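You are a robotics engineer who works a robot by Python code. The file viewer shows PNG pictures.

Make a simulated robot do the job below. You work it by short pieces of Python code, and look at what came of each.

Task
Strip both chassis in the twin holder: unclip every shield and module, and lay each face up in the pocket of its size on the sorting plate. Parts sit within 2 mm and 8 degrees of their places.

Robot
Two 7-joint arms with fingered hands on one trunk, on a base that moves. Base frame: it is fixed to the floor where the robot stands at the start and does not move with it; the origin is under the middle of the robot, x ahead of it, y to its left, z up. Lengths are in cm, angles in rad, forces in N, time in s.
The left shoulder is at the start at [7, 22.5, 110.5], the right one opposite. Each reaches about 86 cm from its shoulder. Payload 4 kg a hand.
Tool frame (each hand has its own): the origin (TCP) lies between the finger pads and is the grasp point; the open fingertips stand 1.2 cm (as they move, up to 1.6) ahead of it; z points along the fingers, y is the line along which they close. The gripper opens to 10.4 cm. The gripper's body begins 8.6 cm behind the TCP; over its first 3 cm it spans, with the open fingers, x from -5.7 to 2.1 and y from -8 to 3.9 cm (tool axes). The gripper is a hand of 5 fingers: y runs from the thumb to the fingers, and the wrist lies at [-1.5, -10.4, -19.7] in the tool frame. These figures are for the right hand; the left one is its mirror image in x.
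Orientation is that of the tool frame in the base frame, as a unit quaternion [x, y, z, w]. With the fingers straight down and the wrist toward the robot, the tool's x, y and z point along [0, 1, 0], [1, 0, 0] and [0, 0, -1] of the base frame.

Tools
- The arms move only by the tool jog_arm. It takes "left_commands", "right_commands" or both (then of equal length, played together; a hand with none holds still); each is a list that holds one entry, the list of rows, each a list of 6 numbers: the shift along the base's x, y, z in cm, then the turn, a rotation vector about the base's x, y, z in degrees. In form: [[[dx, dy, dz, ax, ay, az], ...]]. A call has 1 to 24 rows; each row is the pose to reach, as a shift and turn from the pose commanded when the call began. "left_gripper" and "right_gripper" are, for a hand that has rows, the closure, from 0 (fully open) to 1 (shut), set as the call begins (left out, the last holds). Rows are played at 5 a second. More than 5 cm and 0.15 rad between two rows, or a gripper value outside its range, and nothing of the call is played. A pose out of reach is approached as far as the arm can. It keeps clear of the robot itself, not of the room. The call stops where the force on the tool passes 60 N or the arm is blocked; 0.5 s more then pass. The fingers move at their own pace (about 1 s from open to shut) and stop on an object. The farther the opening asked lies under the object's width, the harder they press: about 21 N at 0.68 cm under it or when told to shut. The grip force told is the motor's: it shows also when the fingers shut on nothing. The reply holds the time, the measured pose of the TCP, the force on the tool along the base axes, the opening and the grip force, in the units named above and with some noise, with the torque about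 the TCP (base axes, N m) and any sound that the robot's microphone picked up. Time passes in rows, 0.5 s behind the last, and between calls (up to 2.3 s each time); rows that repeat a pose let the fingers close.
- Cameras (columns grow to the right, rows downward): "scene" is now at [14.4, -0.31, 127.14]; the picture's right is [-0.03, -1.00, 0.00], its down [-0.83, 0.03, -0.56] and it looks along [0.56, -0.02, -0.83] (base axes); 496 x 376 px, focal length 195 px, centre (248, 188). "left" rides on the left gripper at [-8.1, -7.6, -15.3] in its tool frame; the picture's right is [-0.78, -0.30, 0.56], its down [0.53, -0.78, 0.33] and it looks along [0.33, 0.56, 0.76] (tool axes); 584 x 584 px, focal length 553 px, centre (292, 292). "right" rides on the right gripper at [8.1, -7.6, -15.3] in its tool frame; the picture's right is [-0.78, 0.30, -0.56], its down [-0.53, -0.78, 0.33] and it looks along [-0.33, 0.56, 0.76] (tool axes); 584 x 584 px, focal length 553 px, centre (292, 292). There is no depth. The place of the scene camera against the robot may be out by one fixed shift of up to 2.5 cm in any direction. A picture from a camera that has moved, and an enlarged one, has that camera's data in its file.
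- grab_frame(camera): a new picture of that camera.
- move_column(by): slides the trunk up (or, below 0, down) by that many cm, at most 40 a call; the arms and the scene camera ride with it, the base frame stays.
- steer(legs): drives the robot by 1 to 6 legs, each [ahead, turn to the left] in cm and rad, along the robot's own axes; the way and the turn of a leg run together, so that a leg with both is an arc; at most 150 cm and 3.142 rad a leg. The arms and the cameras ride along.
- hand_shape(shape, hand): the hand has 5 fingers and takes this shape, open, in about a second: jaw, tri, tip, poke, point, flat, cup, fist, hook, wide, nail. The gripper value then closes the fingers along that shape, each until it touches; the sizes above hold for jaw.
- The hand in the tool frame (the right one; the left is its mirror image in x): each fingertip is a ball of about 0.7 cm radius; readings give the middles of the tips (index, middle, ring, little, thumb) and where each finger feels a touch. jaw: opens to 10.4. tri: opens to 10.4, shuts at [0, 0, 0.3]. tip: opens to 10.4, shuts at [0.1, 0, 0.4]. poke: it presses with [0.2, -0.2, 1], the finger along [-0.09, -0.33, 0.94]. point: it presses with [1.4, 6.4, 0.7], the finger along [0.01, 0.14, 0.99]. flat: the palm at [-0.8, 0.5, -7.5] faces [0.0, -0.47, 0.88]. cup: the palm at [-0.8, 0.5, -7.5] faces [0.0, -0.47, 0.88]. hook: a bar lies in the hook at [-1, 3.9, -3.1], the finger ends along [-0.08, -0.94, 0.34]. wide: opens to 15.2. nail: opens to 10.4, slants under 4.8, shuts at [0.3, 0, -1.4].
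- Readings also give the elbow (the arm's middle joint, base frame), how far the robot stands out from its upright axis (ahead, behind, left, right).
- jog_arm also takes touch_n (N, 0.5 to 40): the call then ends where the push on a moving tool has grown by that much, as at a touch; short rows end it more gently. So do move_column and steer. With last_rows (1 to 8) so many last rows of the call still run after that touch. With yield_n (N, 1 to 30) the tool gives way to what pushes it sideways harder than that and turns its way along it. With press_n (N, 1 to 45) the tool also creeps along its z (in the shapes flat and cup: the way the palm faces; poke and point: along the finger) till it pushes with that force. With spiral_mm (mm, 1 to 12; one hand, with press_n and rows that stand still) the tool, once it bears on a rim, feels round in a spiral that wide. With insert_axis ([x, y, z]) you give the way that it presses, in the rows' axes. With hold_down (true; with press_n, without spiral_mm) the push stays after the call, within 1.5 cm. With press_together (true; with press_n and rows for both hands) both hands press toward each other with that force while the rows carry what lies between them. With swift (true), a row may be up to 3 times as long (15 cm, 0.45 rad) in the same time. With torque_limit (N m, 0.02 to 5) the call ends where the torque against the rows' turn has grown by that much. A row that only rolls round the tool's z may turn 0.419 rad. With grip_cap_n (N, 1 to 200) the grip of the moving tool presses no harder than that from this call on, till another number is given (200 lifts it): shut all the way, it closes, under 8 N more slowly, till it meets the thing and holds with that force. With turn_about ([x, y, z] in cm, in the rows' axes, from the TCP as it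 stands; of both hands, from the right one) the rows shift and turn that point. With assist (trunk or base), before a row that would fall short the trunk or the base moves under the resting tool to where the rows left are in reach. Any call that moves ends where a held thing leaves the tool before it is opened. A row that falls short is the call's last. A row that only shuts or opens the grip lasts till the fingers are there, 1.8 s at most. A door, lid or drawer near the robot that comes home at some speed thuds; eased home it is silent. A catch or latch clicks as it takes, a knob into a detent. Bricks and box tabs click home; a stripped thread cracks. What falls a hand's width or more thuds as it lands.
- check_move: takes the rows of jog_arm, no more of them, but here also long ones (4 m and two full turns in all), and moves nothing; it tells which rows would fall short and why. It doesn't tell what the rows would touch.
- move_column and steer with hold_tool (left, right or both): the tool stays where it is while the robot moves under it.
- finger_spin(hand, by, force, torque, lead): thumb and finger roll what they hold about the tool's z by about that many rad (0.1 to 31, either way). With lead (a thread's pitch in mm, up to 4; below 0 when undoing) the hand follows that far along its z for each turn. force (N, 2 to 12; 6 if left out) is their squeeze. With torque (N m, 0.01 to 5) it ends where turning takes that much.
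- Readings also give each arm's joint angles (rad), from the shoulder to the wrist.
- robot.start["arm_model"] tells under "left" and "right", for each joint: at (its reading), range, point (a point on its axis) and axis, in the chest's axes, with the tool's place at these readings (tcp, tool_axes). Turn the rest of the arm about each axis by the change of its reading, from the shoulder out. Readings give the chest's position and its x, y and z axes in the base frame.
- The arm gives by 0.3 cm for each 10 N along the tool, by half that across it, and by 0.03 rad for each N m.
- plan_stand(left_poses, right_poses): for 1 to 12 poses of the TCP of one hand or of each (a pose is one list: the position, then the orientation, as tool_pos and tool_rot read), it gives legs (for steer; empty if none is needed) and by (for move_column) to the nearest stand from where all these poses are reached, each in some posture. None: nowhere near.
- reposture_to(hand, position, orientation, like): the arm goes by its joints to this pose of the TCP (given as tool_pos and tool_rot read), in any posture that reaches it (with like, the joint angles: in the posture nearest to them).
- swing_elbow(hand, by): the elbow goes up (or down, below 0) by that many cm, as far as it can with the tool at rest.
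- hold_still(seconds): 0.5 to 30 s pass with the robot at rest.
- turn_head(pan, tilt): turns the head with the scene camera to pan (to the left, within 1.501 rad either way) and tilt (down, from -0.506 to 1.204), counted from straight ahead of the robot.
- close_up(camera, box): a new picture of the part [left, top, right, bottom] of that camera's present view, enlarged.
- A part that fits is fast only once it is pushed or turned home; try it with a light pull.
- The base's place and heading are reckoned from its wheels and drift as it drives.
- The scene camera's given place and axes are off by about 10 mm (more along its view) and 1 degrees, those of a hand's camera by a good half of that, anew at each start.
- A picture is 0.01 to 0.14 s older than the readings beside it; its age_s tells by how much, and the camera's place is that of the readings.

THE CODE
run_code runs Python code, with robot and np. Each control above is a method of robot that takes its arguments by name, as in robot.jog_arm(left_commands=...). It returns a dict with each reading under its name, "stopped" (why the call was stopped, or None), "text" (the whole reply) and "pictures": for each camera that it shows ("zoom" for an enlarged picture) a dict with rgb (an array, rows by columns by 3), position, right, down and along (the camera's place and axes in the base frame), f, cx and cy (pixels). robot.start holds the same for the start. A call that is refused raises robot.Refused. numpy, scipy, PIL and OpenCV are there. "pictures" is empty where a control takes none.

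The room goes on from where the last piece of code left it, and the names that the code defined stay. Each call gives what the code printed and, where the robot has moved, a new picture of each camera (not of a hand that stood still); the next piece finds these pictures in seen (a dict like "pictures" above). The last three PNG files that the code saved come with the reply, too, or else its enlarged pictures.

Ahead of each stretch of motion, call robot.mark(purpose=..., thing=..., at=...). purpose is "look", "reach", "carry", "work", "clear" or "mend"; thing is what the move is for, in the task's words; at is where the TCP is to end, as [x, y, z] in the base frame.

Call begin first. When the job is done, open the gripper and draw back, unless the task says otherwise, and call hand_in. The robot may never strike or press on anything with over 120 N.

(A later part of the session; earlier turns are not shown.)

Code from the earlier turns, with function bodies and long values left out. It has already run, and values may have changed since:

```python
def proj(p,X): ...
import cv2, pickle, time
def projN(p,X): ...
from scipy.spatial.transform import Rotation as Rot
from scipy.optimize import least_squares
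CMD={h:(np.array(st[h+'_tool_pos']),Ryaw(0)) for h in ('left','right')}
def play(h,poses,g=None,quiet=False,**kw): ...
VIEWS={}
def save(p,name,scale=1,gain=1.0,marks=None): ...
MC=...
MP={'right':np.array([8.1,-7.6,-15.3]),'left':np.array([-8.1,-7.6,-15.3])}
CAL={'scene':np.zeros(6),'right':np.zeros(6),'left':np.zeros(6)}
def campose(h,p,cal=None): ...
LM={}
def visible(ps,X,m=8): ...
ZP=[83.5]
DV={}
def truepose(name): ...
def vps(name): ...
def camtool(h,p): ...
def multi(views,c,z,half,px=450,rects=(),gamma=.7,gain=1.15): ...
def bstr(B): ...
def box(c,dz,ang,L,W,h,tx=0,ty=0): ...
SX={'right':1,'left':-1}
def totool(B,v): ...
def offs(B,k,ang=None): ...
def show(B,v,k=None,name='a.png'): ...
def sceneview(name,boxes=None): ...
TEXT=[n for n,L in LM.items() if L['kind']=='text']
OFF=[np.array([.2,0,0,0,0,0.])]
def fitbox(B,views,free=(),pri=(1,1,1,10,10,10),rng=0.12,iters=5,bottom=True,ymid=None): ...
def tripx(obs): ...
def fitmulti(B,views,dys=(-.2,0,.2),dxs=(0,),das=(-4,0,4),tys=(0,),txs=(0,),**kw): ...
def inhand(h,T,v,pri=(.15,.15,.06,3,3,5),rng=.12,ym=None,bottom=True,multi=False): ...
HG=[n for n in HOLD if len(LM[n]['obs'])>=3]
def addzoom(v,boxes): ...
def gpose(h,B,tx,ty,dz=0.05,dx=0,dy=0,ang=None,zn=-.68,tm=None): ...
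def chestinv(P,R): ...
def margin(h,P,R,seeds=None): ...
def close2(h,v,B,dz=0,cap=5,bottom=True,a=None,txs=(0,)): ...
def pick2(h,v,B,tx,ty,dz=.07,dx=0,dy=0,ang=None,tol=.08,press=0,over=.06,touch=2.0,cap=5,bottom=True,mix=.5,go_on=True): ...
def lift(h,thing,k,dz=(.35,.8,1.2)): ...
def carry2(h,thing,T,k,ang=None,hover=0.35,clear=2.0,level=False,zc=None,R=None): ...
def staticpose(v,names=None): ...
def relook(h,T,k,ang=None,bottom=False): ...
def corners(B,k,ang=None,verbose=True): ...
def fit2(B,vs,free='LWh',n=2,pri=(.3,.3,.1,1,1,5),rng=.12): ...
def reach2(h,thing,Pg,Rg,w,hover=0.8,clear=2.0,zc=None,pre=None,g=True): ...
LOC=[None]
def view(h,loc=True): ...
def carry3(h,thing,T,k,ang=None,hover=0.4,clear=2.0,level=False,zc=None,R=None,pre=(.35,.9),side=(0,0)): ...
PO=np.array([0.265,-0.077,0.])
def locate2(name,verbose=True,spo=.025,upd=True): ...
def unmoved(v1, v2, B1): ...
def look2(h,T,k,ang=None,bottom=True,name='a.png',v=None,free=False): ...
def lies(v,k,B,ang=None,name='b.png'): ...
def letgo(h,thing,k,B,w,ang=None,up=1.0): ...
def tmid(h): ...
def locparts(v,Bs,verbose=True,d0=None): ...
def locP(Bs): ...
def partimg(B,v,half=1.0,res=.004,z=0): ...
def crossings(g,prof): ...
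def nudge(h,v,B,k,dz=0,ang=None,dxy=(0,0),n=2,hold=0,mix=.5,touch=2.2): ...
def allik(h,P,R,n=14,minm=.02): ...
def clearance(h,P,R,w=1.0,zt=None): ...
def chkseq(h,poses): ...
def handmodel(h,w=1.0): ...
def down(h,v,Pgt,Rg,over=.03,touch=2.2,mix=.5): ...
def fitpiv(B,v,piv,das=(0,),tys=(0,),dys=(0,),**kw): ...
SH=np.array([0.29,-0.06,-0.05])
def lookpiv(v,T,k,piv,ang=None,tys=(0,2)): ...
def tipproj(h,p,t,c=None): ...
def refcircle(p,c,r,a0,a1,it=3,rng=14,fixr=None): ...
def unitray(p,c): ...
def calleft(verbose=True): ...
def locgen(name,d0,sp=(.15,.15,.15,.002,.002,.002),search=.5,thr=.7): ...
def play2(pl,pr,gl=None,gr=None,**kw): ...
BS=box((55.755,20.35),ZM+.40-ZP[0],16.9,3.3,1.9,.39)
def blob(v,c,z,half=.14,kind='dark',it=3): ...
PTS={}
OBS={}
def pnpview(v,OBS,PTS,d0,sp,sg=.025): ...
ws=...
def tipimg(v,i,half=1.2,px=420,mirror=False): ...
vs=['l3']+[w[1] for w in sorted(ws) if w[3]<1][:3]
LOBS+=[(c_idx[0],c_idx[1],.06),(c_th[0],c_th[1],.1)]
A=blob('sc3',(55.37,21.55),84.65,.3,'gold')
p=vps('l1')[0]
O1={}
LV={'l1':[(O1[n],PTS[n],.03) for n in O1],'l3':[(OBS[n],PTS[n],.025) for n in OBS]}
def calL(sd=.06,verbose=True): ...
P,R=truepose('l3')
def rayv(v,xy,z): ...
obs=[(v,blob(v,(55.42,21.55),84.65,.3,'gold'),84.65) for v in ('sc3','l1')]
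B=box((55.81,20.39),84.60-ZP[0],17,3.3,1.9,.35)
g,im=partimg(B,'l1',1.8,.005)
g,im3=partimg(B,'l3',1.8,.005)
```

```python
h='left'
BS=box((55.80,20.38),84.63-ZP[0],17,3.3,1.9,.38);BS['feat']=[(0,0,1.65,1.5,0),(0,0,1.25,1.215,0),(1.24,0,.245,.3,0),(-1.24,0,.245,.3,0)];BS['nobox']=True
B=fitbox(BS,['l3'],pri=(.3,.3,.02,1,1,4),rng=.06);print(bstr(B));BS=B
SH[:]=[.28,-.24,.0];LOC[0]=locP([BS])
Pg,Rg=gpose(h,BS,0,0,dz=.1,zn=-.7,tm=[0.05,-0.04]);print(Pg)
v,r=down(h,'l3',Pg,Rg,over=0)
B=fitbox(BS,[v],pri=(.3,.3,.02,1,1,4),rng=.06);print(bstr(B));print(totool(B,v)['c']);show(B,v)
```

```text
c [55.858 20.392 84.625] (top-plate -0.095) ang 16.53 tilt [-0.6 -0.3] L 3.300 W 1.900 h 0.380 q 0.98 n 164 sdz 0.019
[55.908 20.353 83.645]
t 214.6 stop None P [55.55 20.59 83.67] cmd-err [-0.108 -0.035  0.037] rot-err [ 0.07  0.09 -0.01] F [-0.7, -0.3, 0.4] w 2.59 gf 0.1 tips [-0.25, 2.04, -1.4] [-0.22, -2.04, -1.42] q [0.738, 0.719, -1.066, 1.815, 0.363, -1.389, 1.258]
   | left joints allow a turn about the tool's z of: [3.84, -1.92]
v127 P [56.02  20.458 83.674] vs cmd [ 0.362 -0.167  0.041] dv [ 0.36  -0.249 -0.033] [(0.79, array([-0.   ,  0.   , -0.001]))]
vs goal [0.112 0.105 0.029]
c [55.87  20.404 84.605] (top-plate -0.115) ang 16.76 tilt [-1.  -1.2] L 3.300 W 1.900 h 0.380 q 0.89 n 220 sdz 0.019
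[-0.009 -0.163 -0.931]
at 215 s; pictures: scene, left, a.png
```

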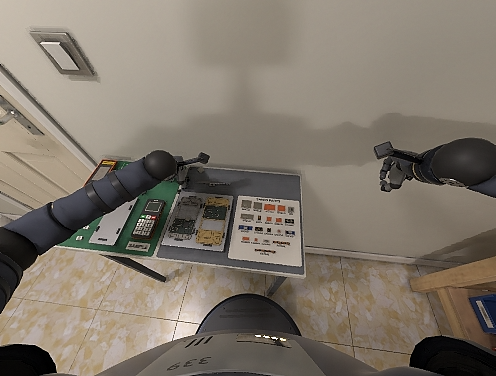

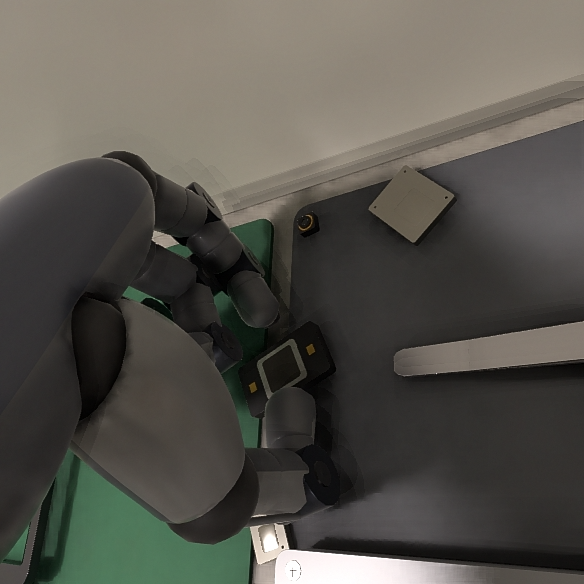

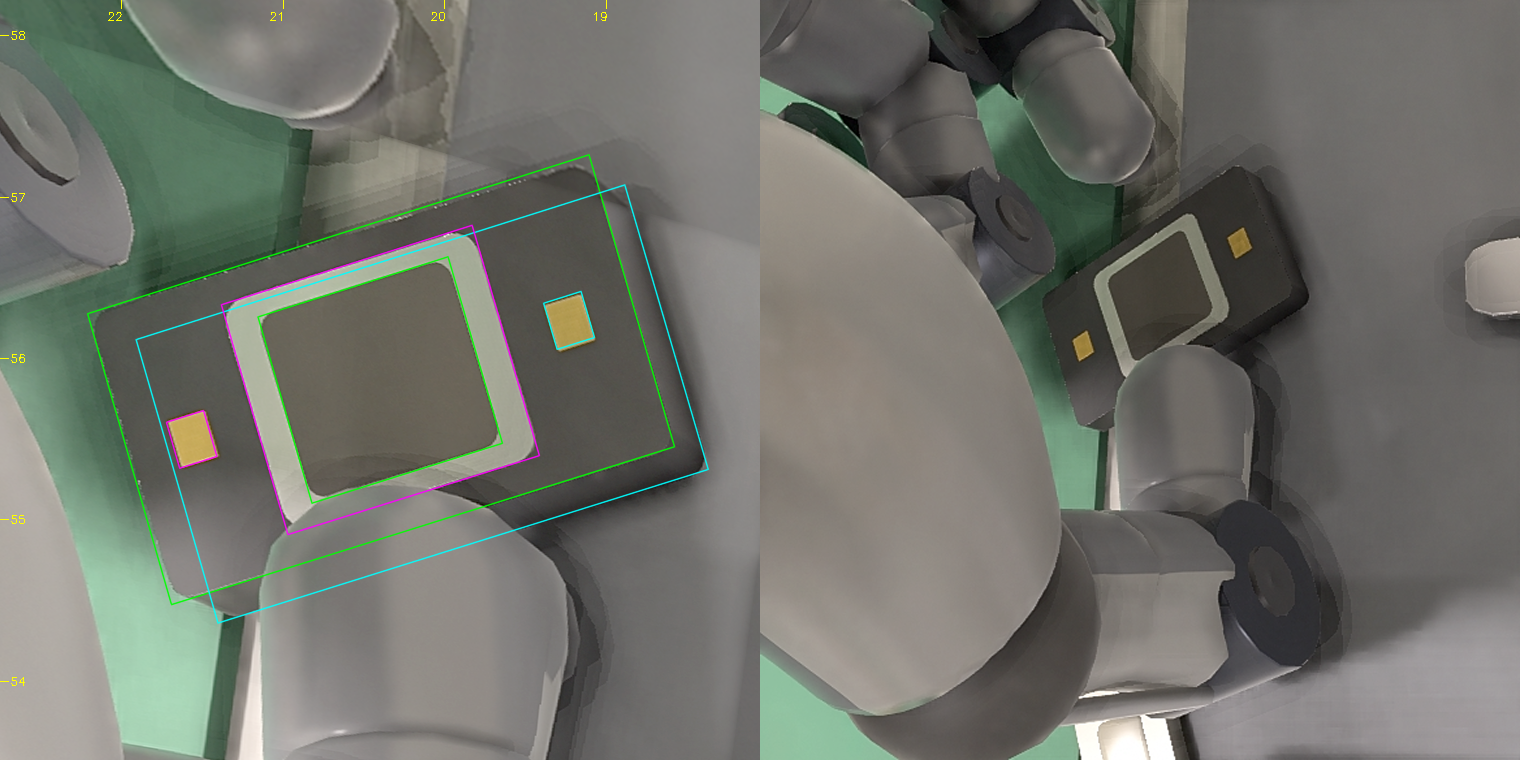

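```python
def addobs(v,names,sg=.025):
    p=vps(v)[0];L=[]
    for n in names:
        kind,hf=('gold',.3) if n.startswith('pad') else ('dark',.22 if n=='scr' else .14)
        if not visible(vps(v),PTS[n]):continue
        b=blob(v,PTS[n][:2],PTS[n][2],hf,kind);print(n,(b-PTS[n][:2]).round(3),end=' ')
        if np.linalg.norm(b-PTS[n][:2])<.16:L.append((np.array([p['right'],p['down'],p['along']])@(np.r_[b,PTS[n][2]]-p['position']),PTS[n],sg))
    LV[v]=L;print()
addzoom(v,[[350,140,480,270],[240,504,320,584]])
addobs(v,['c1','c2','c3','pad','pad2','scr']);calL();print(truepose(v)[0],truepose(v)[0]-CMD[h][0])
B=fitbox(BS,[v],pri=(.3,.3,.02,1,1,4),rng=.06);print(bstr(B));print(totool(B,v)['c'])
P,R=CMD[h];play(h,[(P,R)]*4,g=1.0,grip_cap_n=5)
LOC[0]=lambda n:DV.__setitem__(n,DV[v].copy())
v2=view(h);addobs(v2,['c1','c2','c3','scr']);calL(verbose=False)
B2=fitmulti(B,[v2],pri=(.3,.3,.04,3,3,5),rng=.06,dys=(-.15,0,.15));print(bstr(B2));T=totool(B2,v2);print(T['c']);show(B2,v2);v=v2
```

```text
c1 [-0.029  0.05 ] c2 [-0.044  0.067] c3 [ 0.08  -0.104] pad [0.058 0.014] pad2 [ 0.071 -0.026] scr [ 0.026 -0.027] 
cal [-0.181  0.975 -0.229] [0.389 0.272 0.317] bias [ 0.109 -0.094 -0.001] sd [0.068 0.081 0.08  0.004 0.003 0.002 0.058 0.057 0.045] tip res [ 0.2  0.7 -0.1  0.1 -1.6  0.3  0.5  0.1  0.2 -1.   1.2  0.5]
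  l1 [ 0.008 -0.011  0.001] [-0.012 -0.009 -0.004]
  l3 [0.093 0.023 0.006] [ 0.008 -0.02  -0.095]
  v127 [-0.032 -0.065 -0.007] [-0.027  0.01  -0.042]
[56.007 20.46  83.693] [ 0.349 -0.165  0.06 ]
c [55.843 20.411 84.608] (top-plate -0.112) ang 16.66 tilt [-0.8 -1. ] L 3.300 W 1.900 h 0.380 q 0.93 n 217 sdz 0.018
[-0.    -0.175 -0.914]
t 216.3 stop None P [55.54 20.58 83.7 ] cmd-err [-0.118 -0.045  0.067] rot-err [ 0.07  0.09 -0.01] F [0.0, 0.8, 1.1] w 1.27 gf 5.1 tips [-0.34, 1.38, -1.27] [-0.31, -1.59, -1.5] q [0.738, 0.719, -1.066, 1.815, 0.363, -1.391, 1.257]
   | left_mean force: [-0.05, 0.09, 0.45]
   | left_touch: [[-0.02, 0.93, -0.84], -, -, -, [0.13, -1.04, -0.67]]
   | right_mean force: [-0.02, 0.1, 0.08]
   | left joints allow a turn about the tool's z of: [3.84, -1.92]
c1 [-0.051  0.035] c2 [-0.066  0.048] c3 [ 0.054 -0.081] scr [-0.014 -0.019] 
cal [-0.172  1.005 -0.248] [0.461 0.254 0.375] bias [ 0.115 -0.113 -0.003] sd [0.063 0.078 0.075 0.003 0.003 0.002 0.052 0.054 0.045] tip res [ 0.1  0.8 -0.2  0.2 -1.6  0.4  0.5  0.1  0.2 -1.1  1.2  0.4]
c [56.028 20.381 84.597] (top-plate -0.123) ang 15.01 tilt [ 0.3 -0.9] L 3.300 W 1.900 h 0.380 q 0.98 n 177 sdz 0.034
[-0.065 -0.024 -0.851]
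at 216 s; pictures: scene, left, a.png
```

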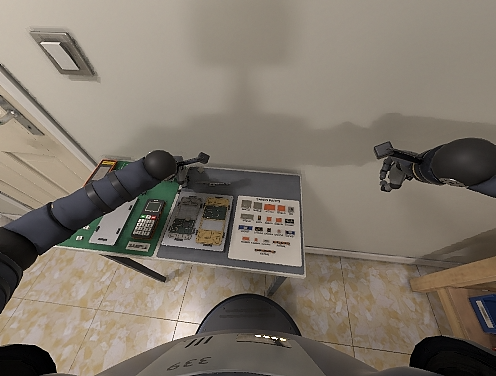

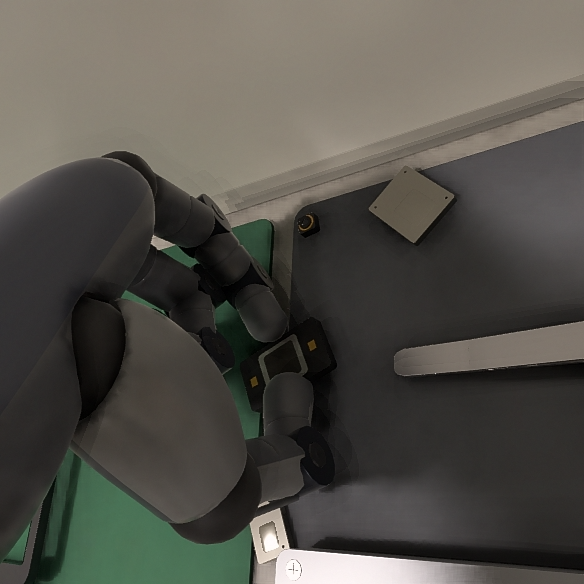

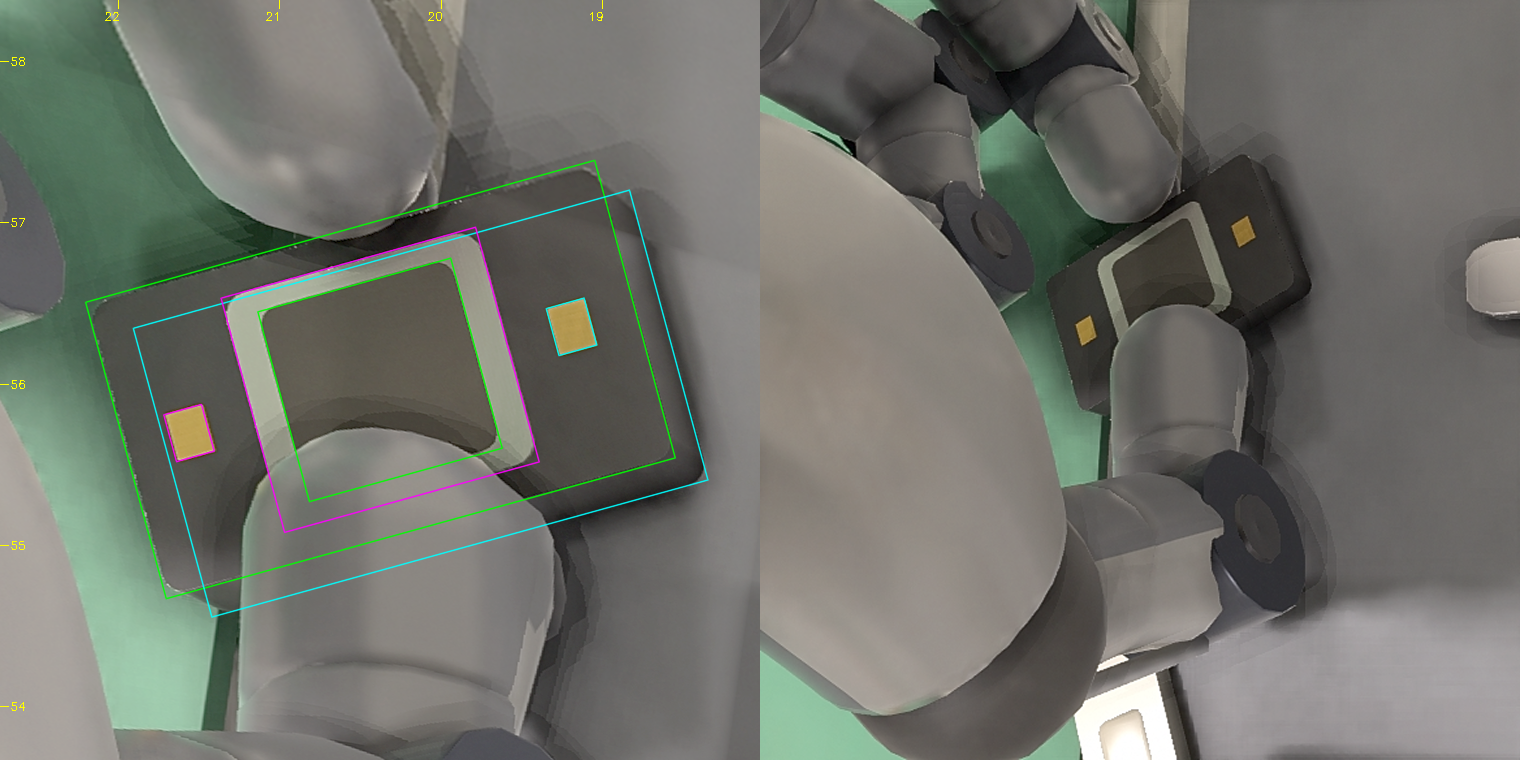

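```python
SH[:]=[.33,-.22,.02]
r=carry3(h,'large speaker module',T,'speakerL',hover=.55,clear=2.7)
LOC[0]=lambda n:DV.__setitem__(n,OFF[0].copy())
v=view(h);locgen(v,OFF[0].copy(),sp=(.15,.15,.1,.004,.004,.004),search=.5)
def addLM(v,sg=.012):
    LV[v]=[(L['obs'][v],L['X']+(PO if n in HG else 0),sg*(2 if n in HG else 1)) for n,L in LM.items() if v in L['obs'] and (n in HG or n in TEXT)]
addLM(v);calL();P,R=truepose(v);print(P,P-CMD[h][0],np.degrees(Rot.from_matrix(R@CMD[h][1].T).as_rotvec()))
B,T2=inhand(h,T,v,multi=True);offs(B,'speakerL');show(B,v,'speakerL')
```

```text
t 219.6 stop None P [43.71 -8.05 85.07] cmd-err [-0.021 -0.047  0.121] rot-err [ 0.26  0.23 -0.2 ] F [0.4, 0.6, -0.5] w 1.26 gf 5.1 tips [-0.34, 1.38, -1.27] [-0.31, -1.59, -1.5] q [0.77, 0.129, -1.356, 1.829, 0.169, -1.665, 1.29]
   | left_touch: [[0.14, 0.91, -0.7], -, -, -, [0.12, -0.99, -0.76]]
   | left joints allow a turn about the tool's z of: [4.189, -0.524]
v129 13 0 med 0.002 [ 0.195 -0.198  0.156] [ 0.111 -0.121  0.255]
cal [-0.093  0.99  -0.348] [0.418 0.08  0.315] bias [ 0.107 -0.065 -0.   ] sd [0.05  0.051 0.071 0.002 0.002 0.002 0.051 0.047 0.043] tip res [-0.   1.  -0.1  0.2 -1.4  0.3  0.8  0.  -0.  -1.1  0.9  0.2]
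  l1 [ 0.006 -0.038 -0.001] [-0.04  -0.006 -0.018]
  l3 [ 0.124  0.046 -0.015] [ 0.01  -0.014 -0.1  ]
  v127 [ 0.008 -0.039 -0.033] [-0.03   0.007 -0.059]
  v128 [ 0.026 -0.033 -0.023] [-0.014  0.006 -0.111]
  v129 [-0.097  0.029  0.117] [ 0.035 -0.026  0.145]
[43.899 -8.275 85.105] [ 0.168 -0.272  0.156] [0.141 0.267 0.128]
held: c [43.839 -8.387 85.952] (top-plate 1.232) ang -7.09 tilt [0.  3.9] L 3.300 W 1.900 h 0.380 q 0.97 n 179 sdz 0.041
   in tool: top [-0.116 -0.052 -0.847] bottom z -0.468 tips mid [-0.325 -0.105 -1.385]
   off pocket [-0.19 -0.07] turn 0.61 bottom over rim 0.683
at 220 s; pictures: scene, left, a.png
```

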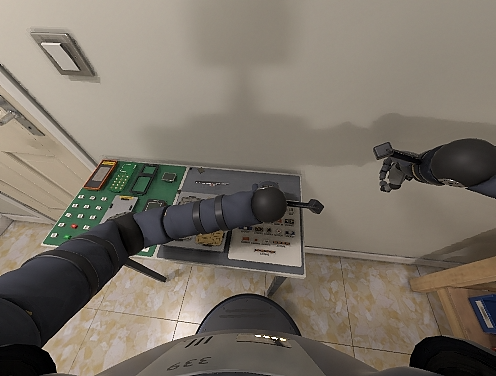

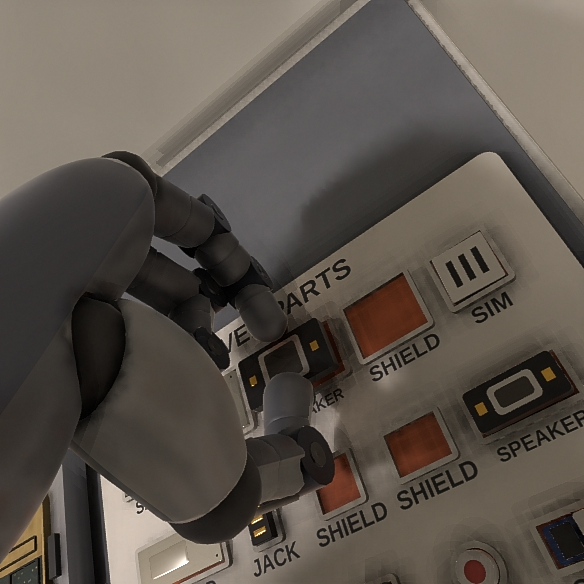

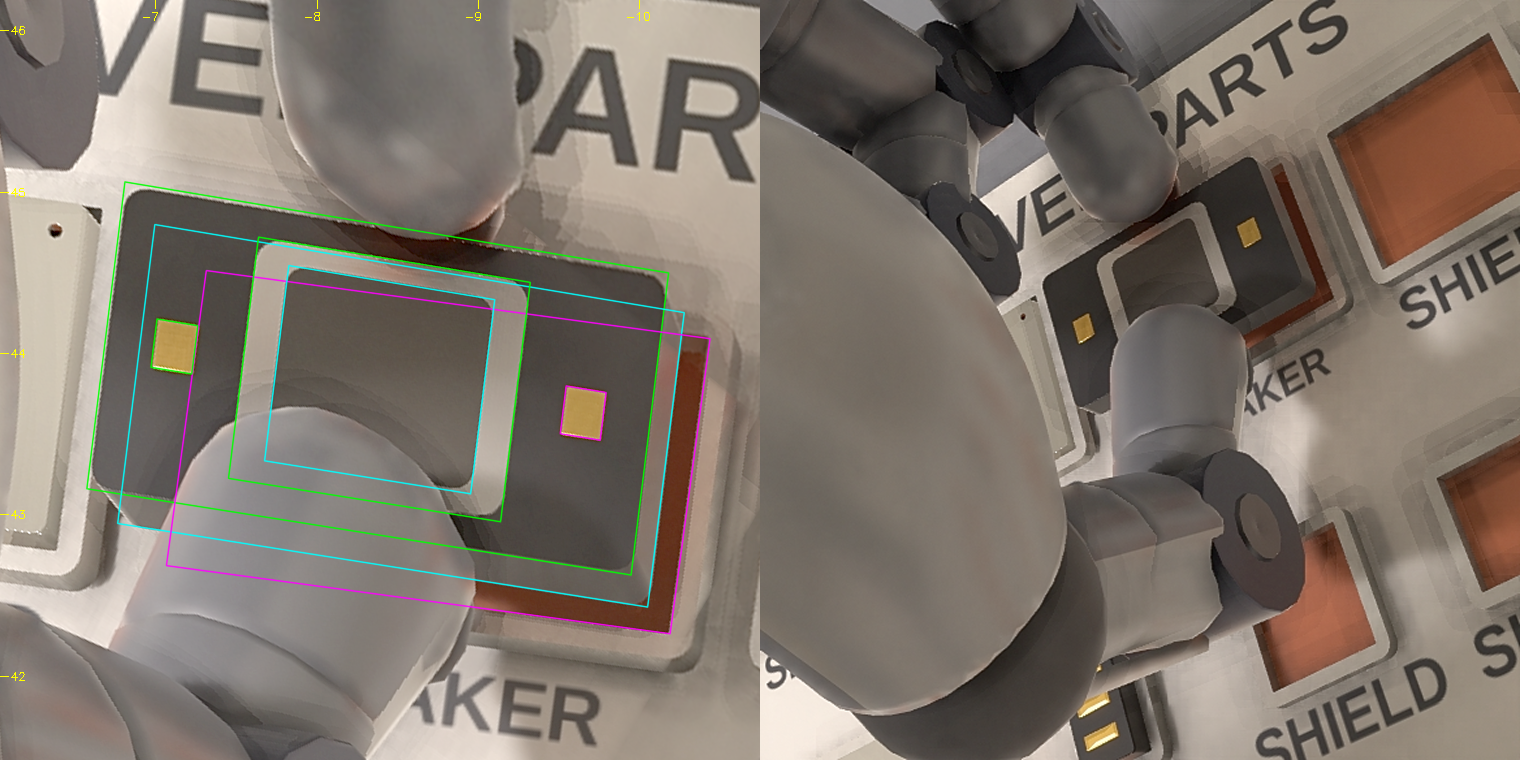

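```python
T=T2;SH[:]=[.2,-.26,.11];OFF[0][:]=np.r_[DV[v][:3],0,0,.002]
LOC[0]=lambda n:locate2(n,upd=False)
B0=B;nudge(h,v,B,'speakerL',dz=-.50,n=3,hold=1)
v,B,T,w=look2(h,T,'speakerL',free=True)
```

```text
off pocket [-0.19 -0.07] turn 0.61 bottom over rim 0.683
t 220.6 stop None P [43.86 -8.05 84.6 ] cmd-err [-0.046 -0.111  0.151] rot-err [ 0.09  0.08 -0.08] F [1.1, 0.3, -1.0] w 1.27 gf 4.5 tips [-0.34, 1.38, -1.27] [-0.17, -1.62, -1.56] q [0.764, 0.138, -1.358, 1.822, 0.166, -1.641, 1.283]
   | left_touch: [[0.11, 0.94, -0.74], -, -, -, [0.14, -0.95, -0.69]]
   | left joints allow a turn about the tool's z of: [4.014, -1.745]
v130 n 11 0 med 0.0017 P [44.062 -8.17  84.616] yaw -6.70 vs cmd [ 0.156 -0.231  0.168] [0.04 0.16 0.19] dv [ 0.329 -0.17   0.165] po [ 0.265 -0.077]
c [44.011 -8.245 85.452] (top-plate 0.732) ang -9.05 tilt [-0.6  4.2] L 3.300 W 1.900 h 0.380 q 0.99 n 181 sdz 0.026
   off pocket [-0.022  0.074] turn -1.35 bottom over rim 0.183
   corners (-1+1) -0.004 0.032 z0.293 | (-1-1) -0.048 0.049 z0.313 | (+1+1) 0.093 0.112 z0.053 | (+1-1) 0.138 -0.031 z0.073 worst -0.048
   in tool [-0.08  -0.045 -0.835]
at 221 s; pictures: scene, left, a.png
```

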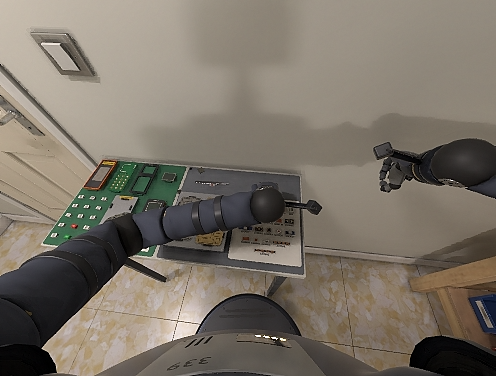

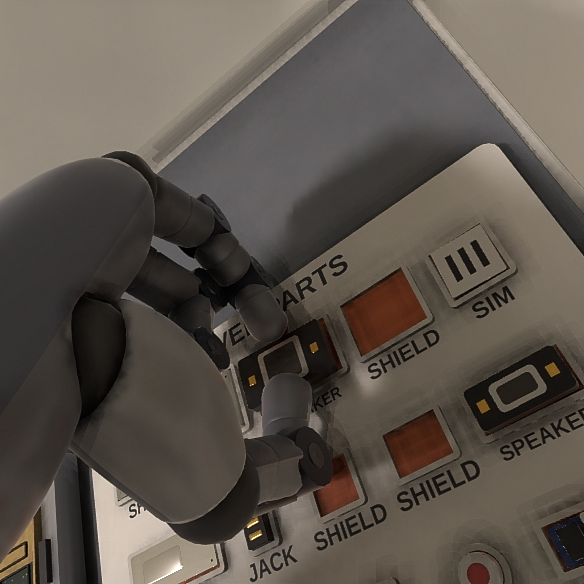

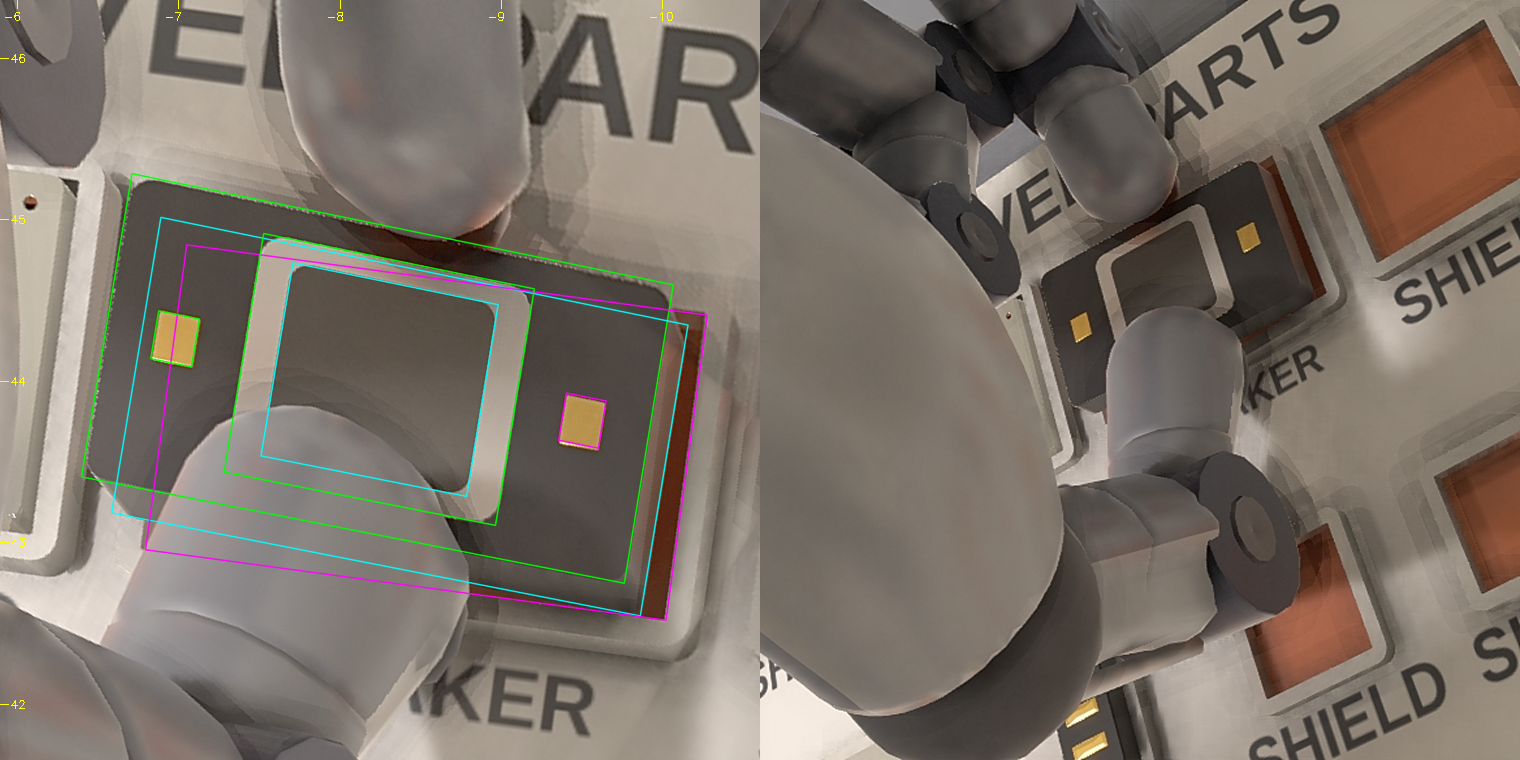

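```python
SH[:]=[.17,-.24,.15]
nudge(h,v,B,'speakerL',dz=-.16,n=3,hold=1,mix=.8)
v,B,T,w=look2(h,T,'speakerL',free=True)
```

```text
off pocket [-0.022  0.074] turn -1.35 bottom over rim 0.183
t 221.6 stop None P [43.85 -8.15 84.39] cmd-err [-0.074 -0.14   0.101] rot-err [-0.08  0.08 -0.05] F [0.2, 0.2, 0.9] w 1.27 gf 5.1 tips [-0.34, 1.38, -1.27] [-0.17, -1.62, -1.56] q [0.759, 0.127, -1.356, 1.81, 0.155, -1.653, 1.3]
   | left_touch: [[0.09, 0.87, -0.72], -, -, -, [0.25, -0.98, -0.68]]
   | left joints allow a turn about the tool's z of: [4.014, -0.524]
v131 n 11 0 med 0.0015 P [44.092 -8.283 84.478] yaw -5.36 vs cmd [ 0.168 -0.272  0.189] [-0.01  0.15  0.19] dv [ 0.249 -0.208  0.121] po [ 0.265 -0.077]
c [44.045 -8.347 85.311] (top-plate 0.591) ang -8.13 tilt [-0.6  3.4] L 3.300 W 1.900 h 0.380 q 0.99 n 181 sdz 0.026
   off pocket [ 0.011 -0.033] turn -0.43 bottom over rim 0.041
   corners (-1+1) 0.081 0.011 z0.130 | (-1-1) 0.067 0.069 z0.150 | (+1+1) 0.005 0.038 z-0.068 | (+1-1) 0.019 0.043 z-0.047 worst 0.005
   in tool [-0.069 -0.043 -0.832]
at 222 s; pictures: scene, a.png
```

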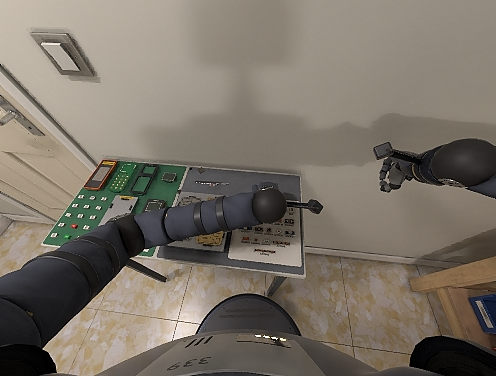

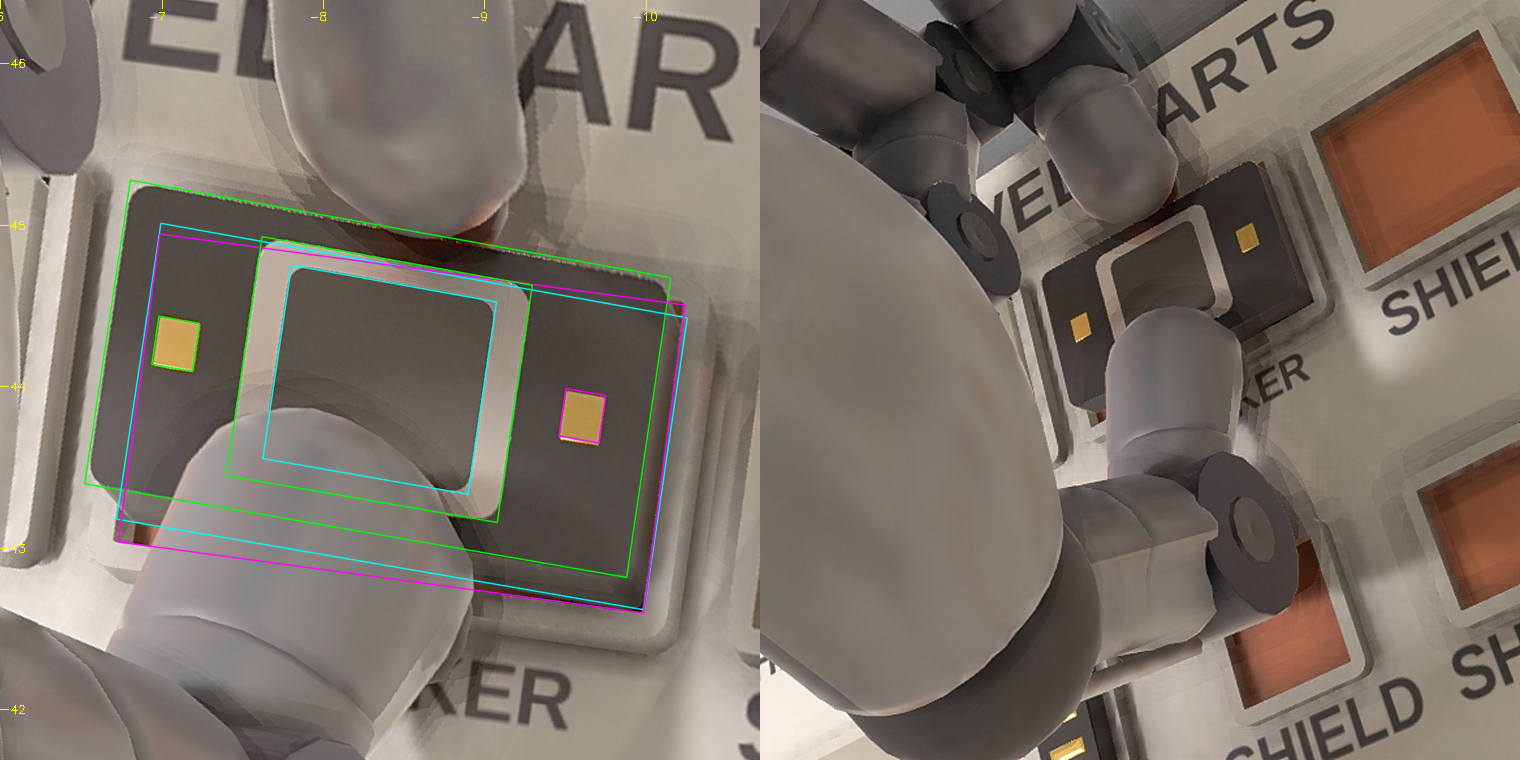

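```python
nudge(h,v,B,'speakerL',dz=-.17,n=2,hold=1,mix=1,dxy=(0,-.01))
v,B,T,w=look2(h,T,'speakerL',free=True)
```

```text
off pocket [ 0.011 -0.033] turn -0.43 bottom over rim 0.041
t 222.5 stop None P [43.78 -8.08 84.34] cmd-err [-0.132 -0.093  0.221] rot-err [0.01 0.16 0.01] F [1.1, -0.2, 1.6] w 1.28 gf 5.1 tips [-0.34, 1.38, -1.27] [-0.17, -1.62, -1.56] q [0.764, 0.129, -1.37, 1.805, 0.155, -1.649, 1.318]
   | left_touch: [[0.02, 0.95, -0.77], -, -, -, [0.25, -0.97, -0.74]]
   | left joints allow a turn about the tool's z of: [4.189, -0.524]
v132 n 11 0 med 0.0018 P [44.051 -8.261 84.371] yaw -4.91 vs cmd [ 0.139 -0.273  0.253] [-0.04  0.09  0.21] dv [ 0.427 -0.144  0.049] po [ 0.265 -0.077]
c [43.99  -8.309 85.211] (top-plate 0.491) ang -8.18 tilt [1.3 0.3] L 3.300 W 1.900 h 0.380 q 1.00 n 178 sdz 0.027
   off pocket [-0.034 -0.017] turn -0.48 bottom over rim -0.059
   corners (-1+1) 0.069 0.059 z-0.029 | (-1-1) 0.053 0.022 z-0.070 | (+1+1) 0.011 0.086 z-0.047 | (+1-1) 0.027 -0.005 z-0.089 worst 0.011
   in tool [-0.054 -0.059 -0.84 ]
at 223 s; pictures: scene, a.png
```

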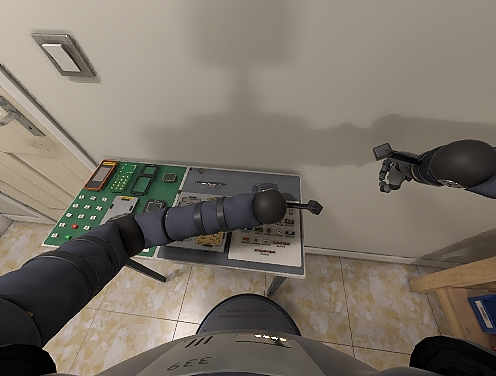

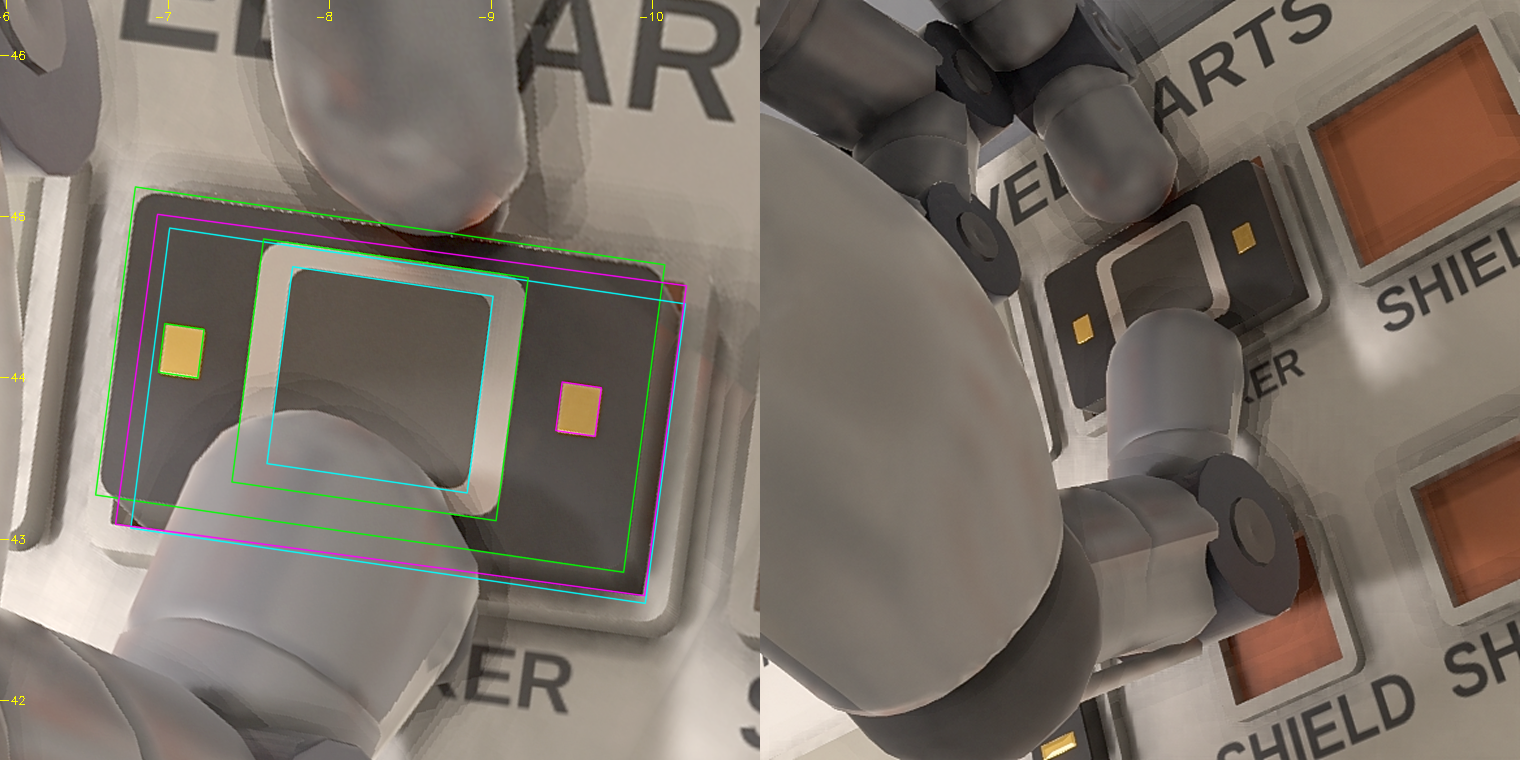

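```python
v=letgo(h,'large speaker module','speakerL',B,1.95)
addLM(v);addLM('v130');addLM('v131');calL()
```

```text
t 224.3 stop None P [43.89 -8.06 85.23] cmd-err [-0.022 -0.073  0.111] rot-err [0.01 0.32 0.01] F [-0.3, 0.5, 0.2] w 1.97 gf 0.0 tips [-0.24, 1.74, -1.23] [-0.2, -1.78, -1.39] q [0.773, 0.126, -1.356, 1.822, 0.168, -1.672, 1.311]
   | left joints allow a turn about the tool's z of: [4.189, -0.524]
v133 n 11 1 med 0.0019 P [44.084 -8.234 85.3  ] yaw -4.86 vs cmd [ 0.172 -0.247  0.181] [-0.04  0.16  0.26] dv [ 0.377 -0.005  0.178] po [ 0.263 -0.053]
   0.99 n 162 c [44.031 -8.239 85.105] (top-plate 0.385) ang -7.73 tilt [ 0.3 -0. ] L 3.300 W 1.900
   0.96 n 162 c [43.981 -8.275 85.192] (top-plate 0.472) ang -7.74 tilt [-0.6 -0.2] L 3.300 W 1.900
   0.98 n 162 c [43.986 -8.269 85.176] (top-plate 0.456) ang -7.85 tilt [ 0.6 -0.5] L 3.300 W 1.900
   0.98 n 162 c [43.984 -8.272 85.183] (top-plate 0.463) ang -7.81 tilt [ 0.1 -0.5] L 3.300 W 1.900
   0.97 n 162 c [43.986 -8.271 85.181] (top-plate 0.461) ang -7.77 tilt [-0.1 -0.2] L 3.300 W 1.900
lies: c [44.031 -8.239 85.105] (top-plate 0.385) ang -7.73 tilt [ 0.3 -0. ] L 3.300 W 1.900 h 0.380 q 0.99 n 162 sdz 0.019
   corners (-1+1) -0.011 0.046 z-0.160 | (-1-1) -0.012 0.034 z-0.170 | (+1+1) 0.091 0.048 z-0.160 | (+1-1) 0.092 0.032 z-0.170 worst 0.018
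cal [-0.087  0.96  -0.447] [0.345 0.084 0.203] bias [ 0.117 -0.018  0.014] sd [0.033 0.035 0.064 0.001 0.001 0.001 0.048 0.04  0.043] tip res [ 0.   1.2  0.   0.3 -1.1  0.2  1.  -0.1 -0.1 -1.1  0.8  0.1]
  l1 [ 0.022 -0.03   0.001] [-0.032 -0.024 -0.021]
  l3 [ 0.113  0.041 -0.042] [ 0.004  0.001 -0.131]
  v127 [ 0.016 -0.042 -0.077] [-0.039  0.02  -0.091]
  v128 [ 0.036 -0.028 -0.075] [-0.02   0.022 -0.152]
  v129 [-0.061  0.039  0.036] [ 0.036 -0.019  0.031]
  v133 [0.035 0.141 0.072] [ 0.014 -0.037  0.097]
  v130 [-0.011 -0.026  0.061] [ 0.001 -0.017  0.09 ]
  v131 [-0.085 -0.063  0.023] [-0.011  0.009  0.022]
at 224 s; pictures: scene, left, b.png
```

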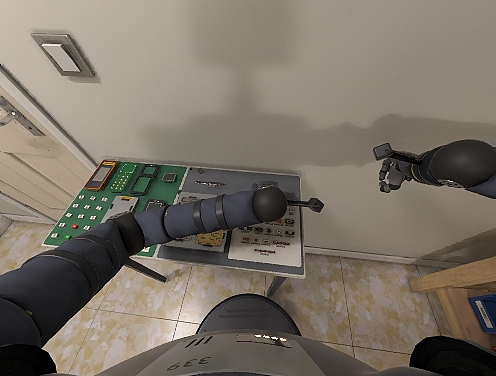

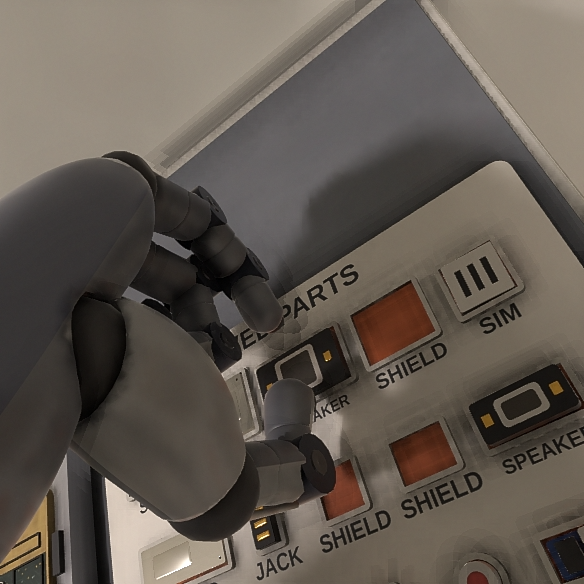

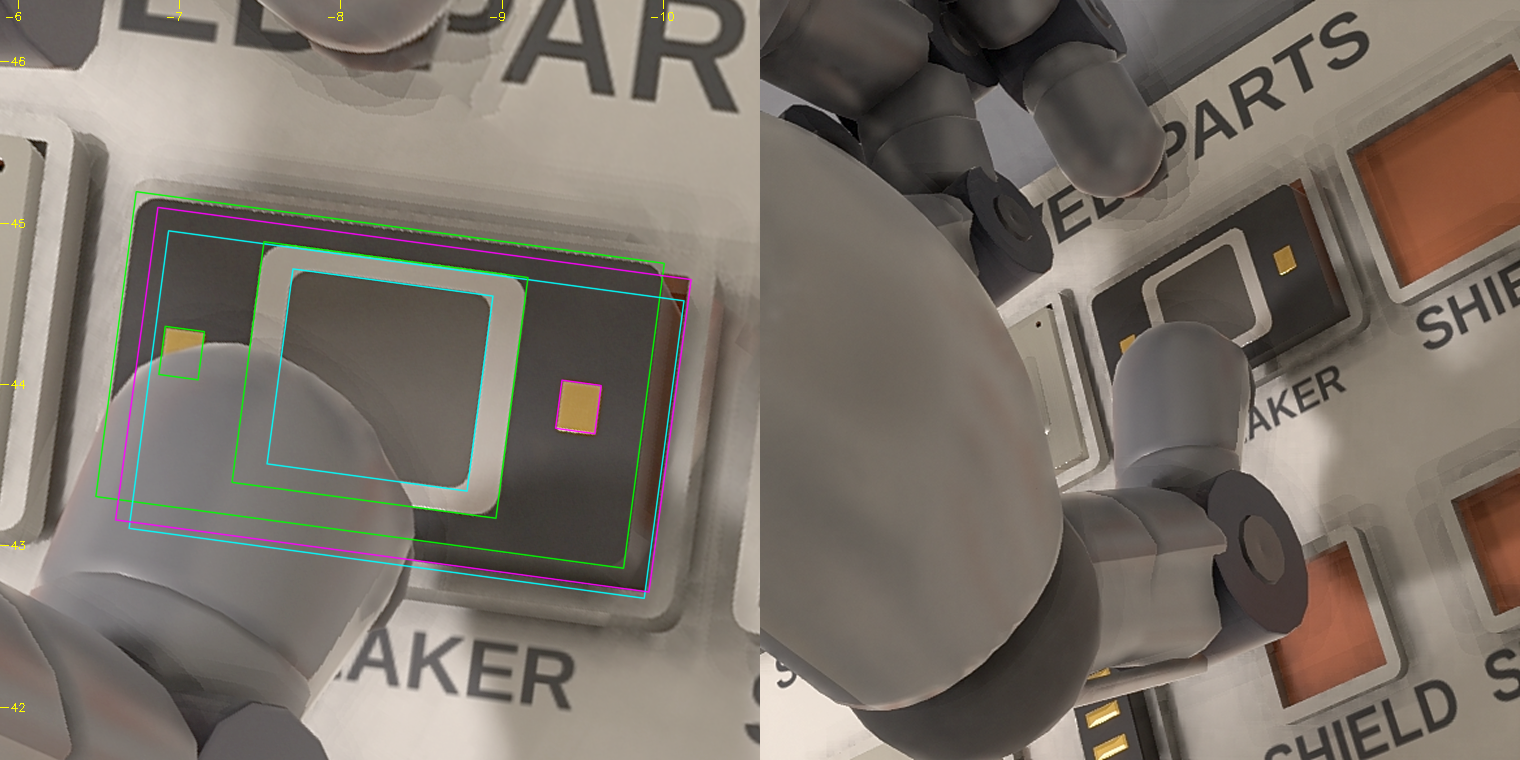

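```python
XE=np.array([40.2,16.4,ZP[0]+1.1]);cand=[]
for k,V in VIEWS.items():
    try:
        ps=vps(k)
    except Exception:continue
    fs=[]
    for p in ps:
        d=XE-p['position']
        if d@p['along']<=0:continue
        uv=proj(p,XE);H_,W_=p['rgb'].shape[:2]
        if 20<uv[0]<W_-20 and 20<uv[1]<H_-20:fs.append(p['f']/np.linalg.norm(d))
    if fs:cand.append((round(max(fs)),k,ps[0]['position'].round(0).tolist()))
print(sorted(cand)[::-1][:25])
sceneview('sc5',[[175,205,215,240],[170,160,215,200],[195,170,235,200],[165,190,235,262],[232,195,305,269],[170,185,200,210]]);locgen('sc5',DV['sc4'].copy())
for b in ([182,205,202,225],):addzoom('sc5',[b])
vs=['sc5']+[c[1] for c in sorted(cand)[::-1] if c[1][0]=='v'][:5];print(vs)
save(np.vstack([multi(vs[:3],XE[:2],XE[2],1.8,600),multi(vs[3:6],XE[:2],XE[2],1.8,600)]),'a.png')
```

```text
[(86, 'v63', [29.0, 16.0, 101.0]), (86, 'v62', [29.0, 16.0, 101.0]), (85, 'v61', [29.0, 16.0, 101.0]), (83, 'v60', [29.0, 16.0, 102.0]), (25, 'sc3', [15.0, -2.0, 139.0]), (23, 'sA', [14.0, -1.0, 127.0]), (21, 'v41', [24.0, 0.0, 100.0]), (21, 'v40', [24.0, 0.0, 100.0]), (21, 'v39', [24.0, 0.0, 100.0]), (21, 'v38', [24.0, 1.0, 100.0]), (20, 'v37', [24.0, 0.0, 101.0]), (19, 'sC', [14.0, -1.0, 139.0]), (19, 'sB', [14.0, -1.0, 139.0]), (17, 'sc4', [15.0, -2.0, 138.0])]
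sc5 24 16 med 0.003 [ 0.182 -0.087 -0.062] [ 0.008 -0.113  0.019]
['sc5', 'v63', 'v62', 'v61', 'v60', 'v41']
at 224 s; pictures: a.png
```

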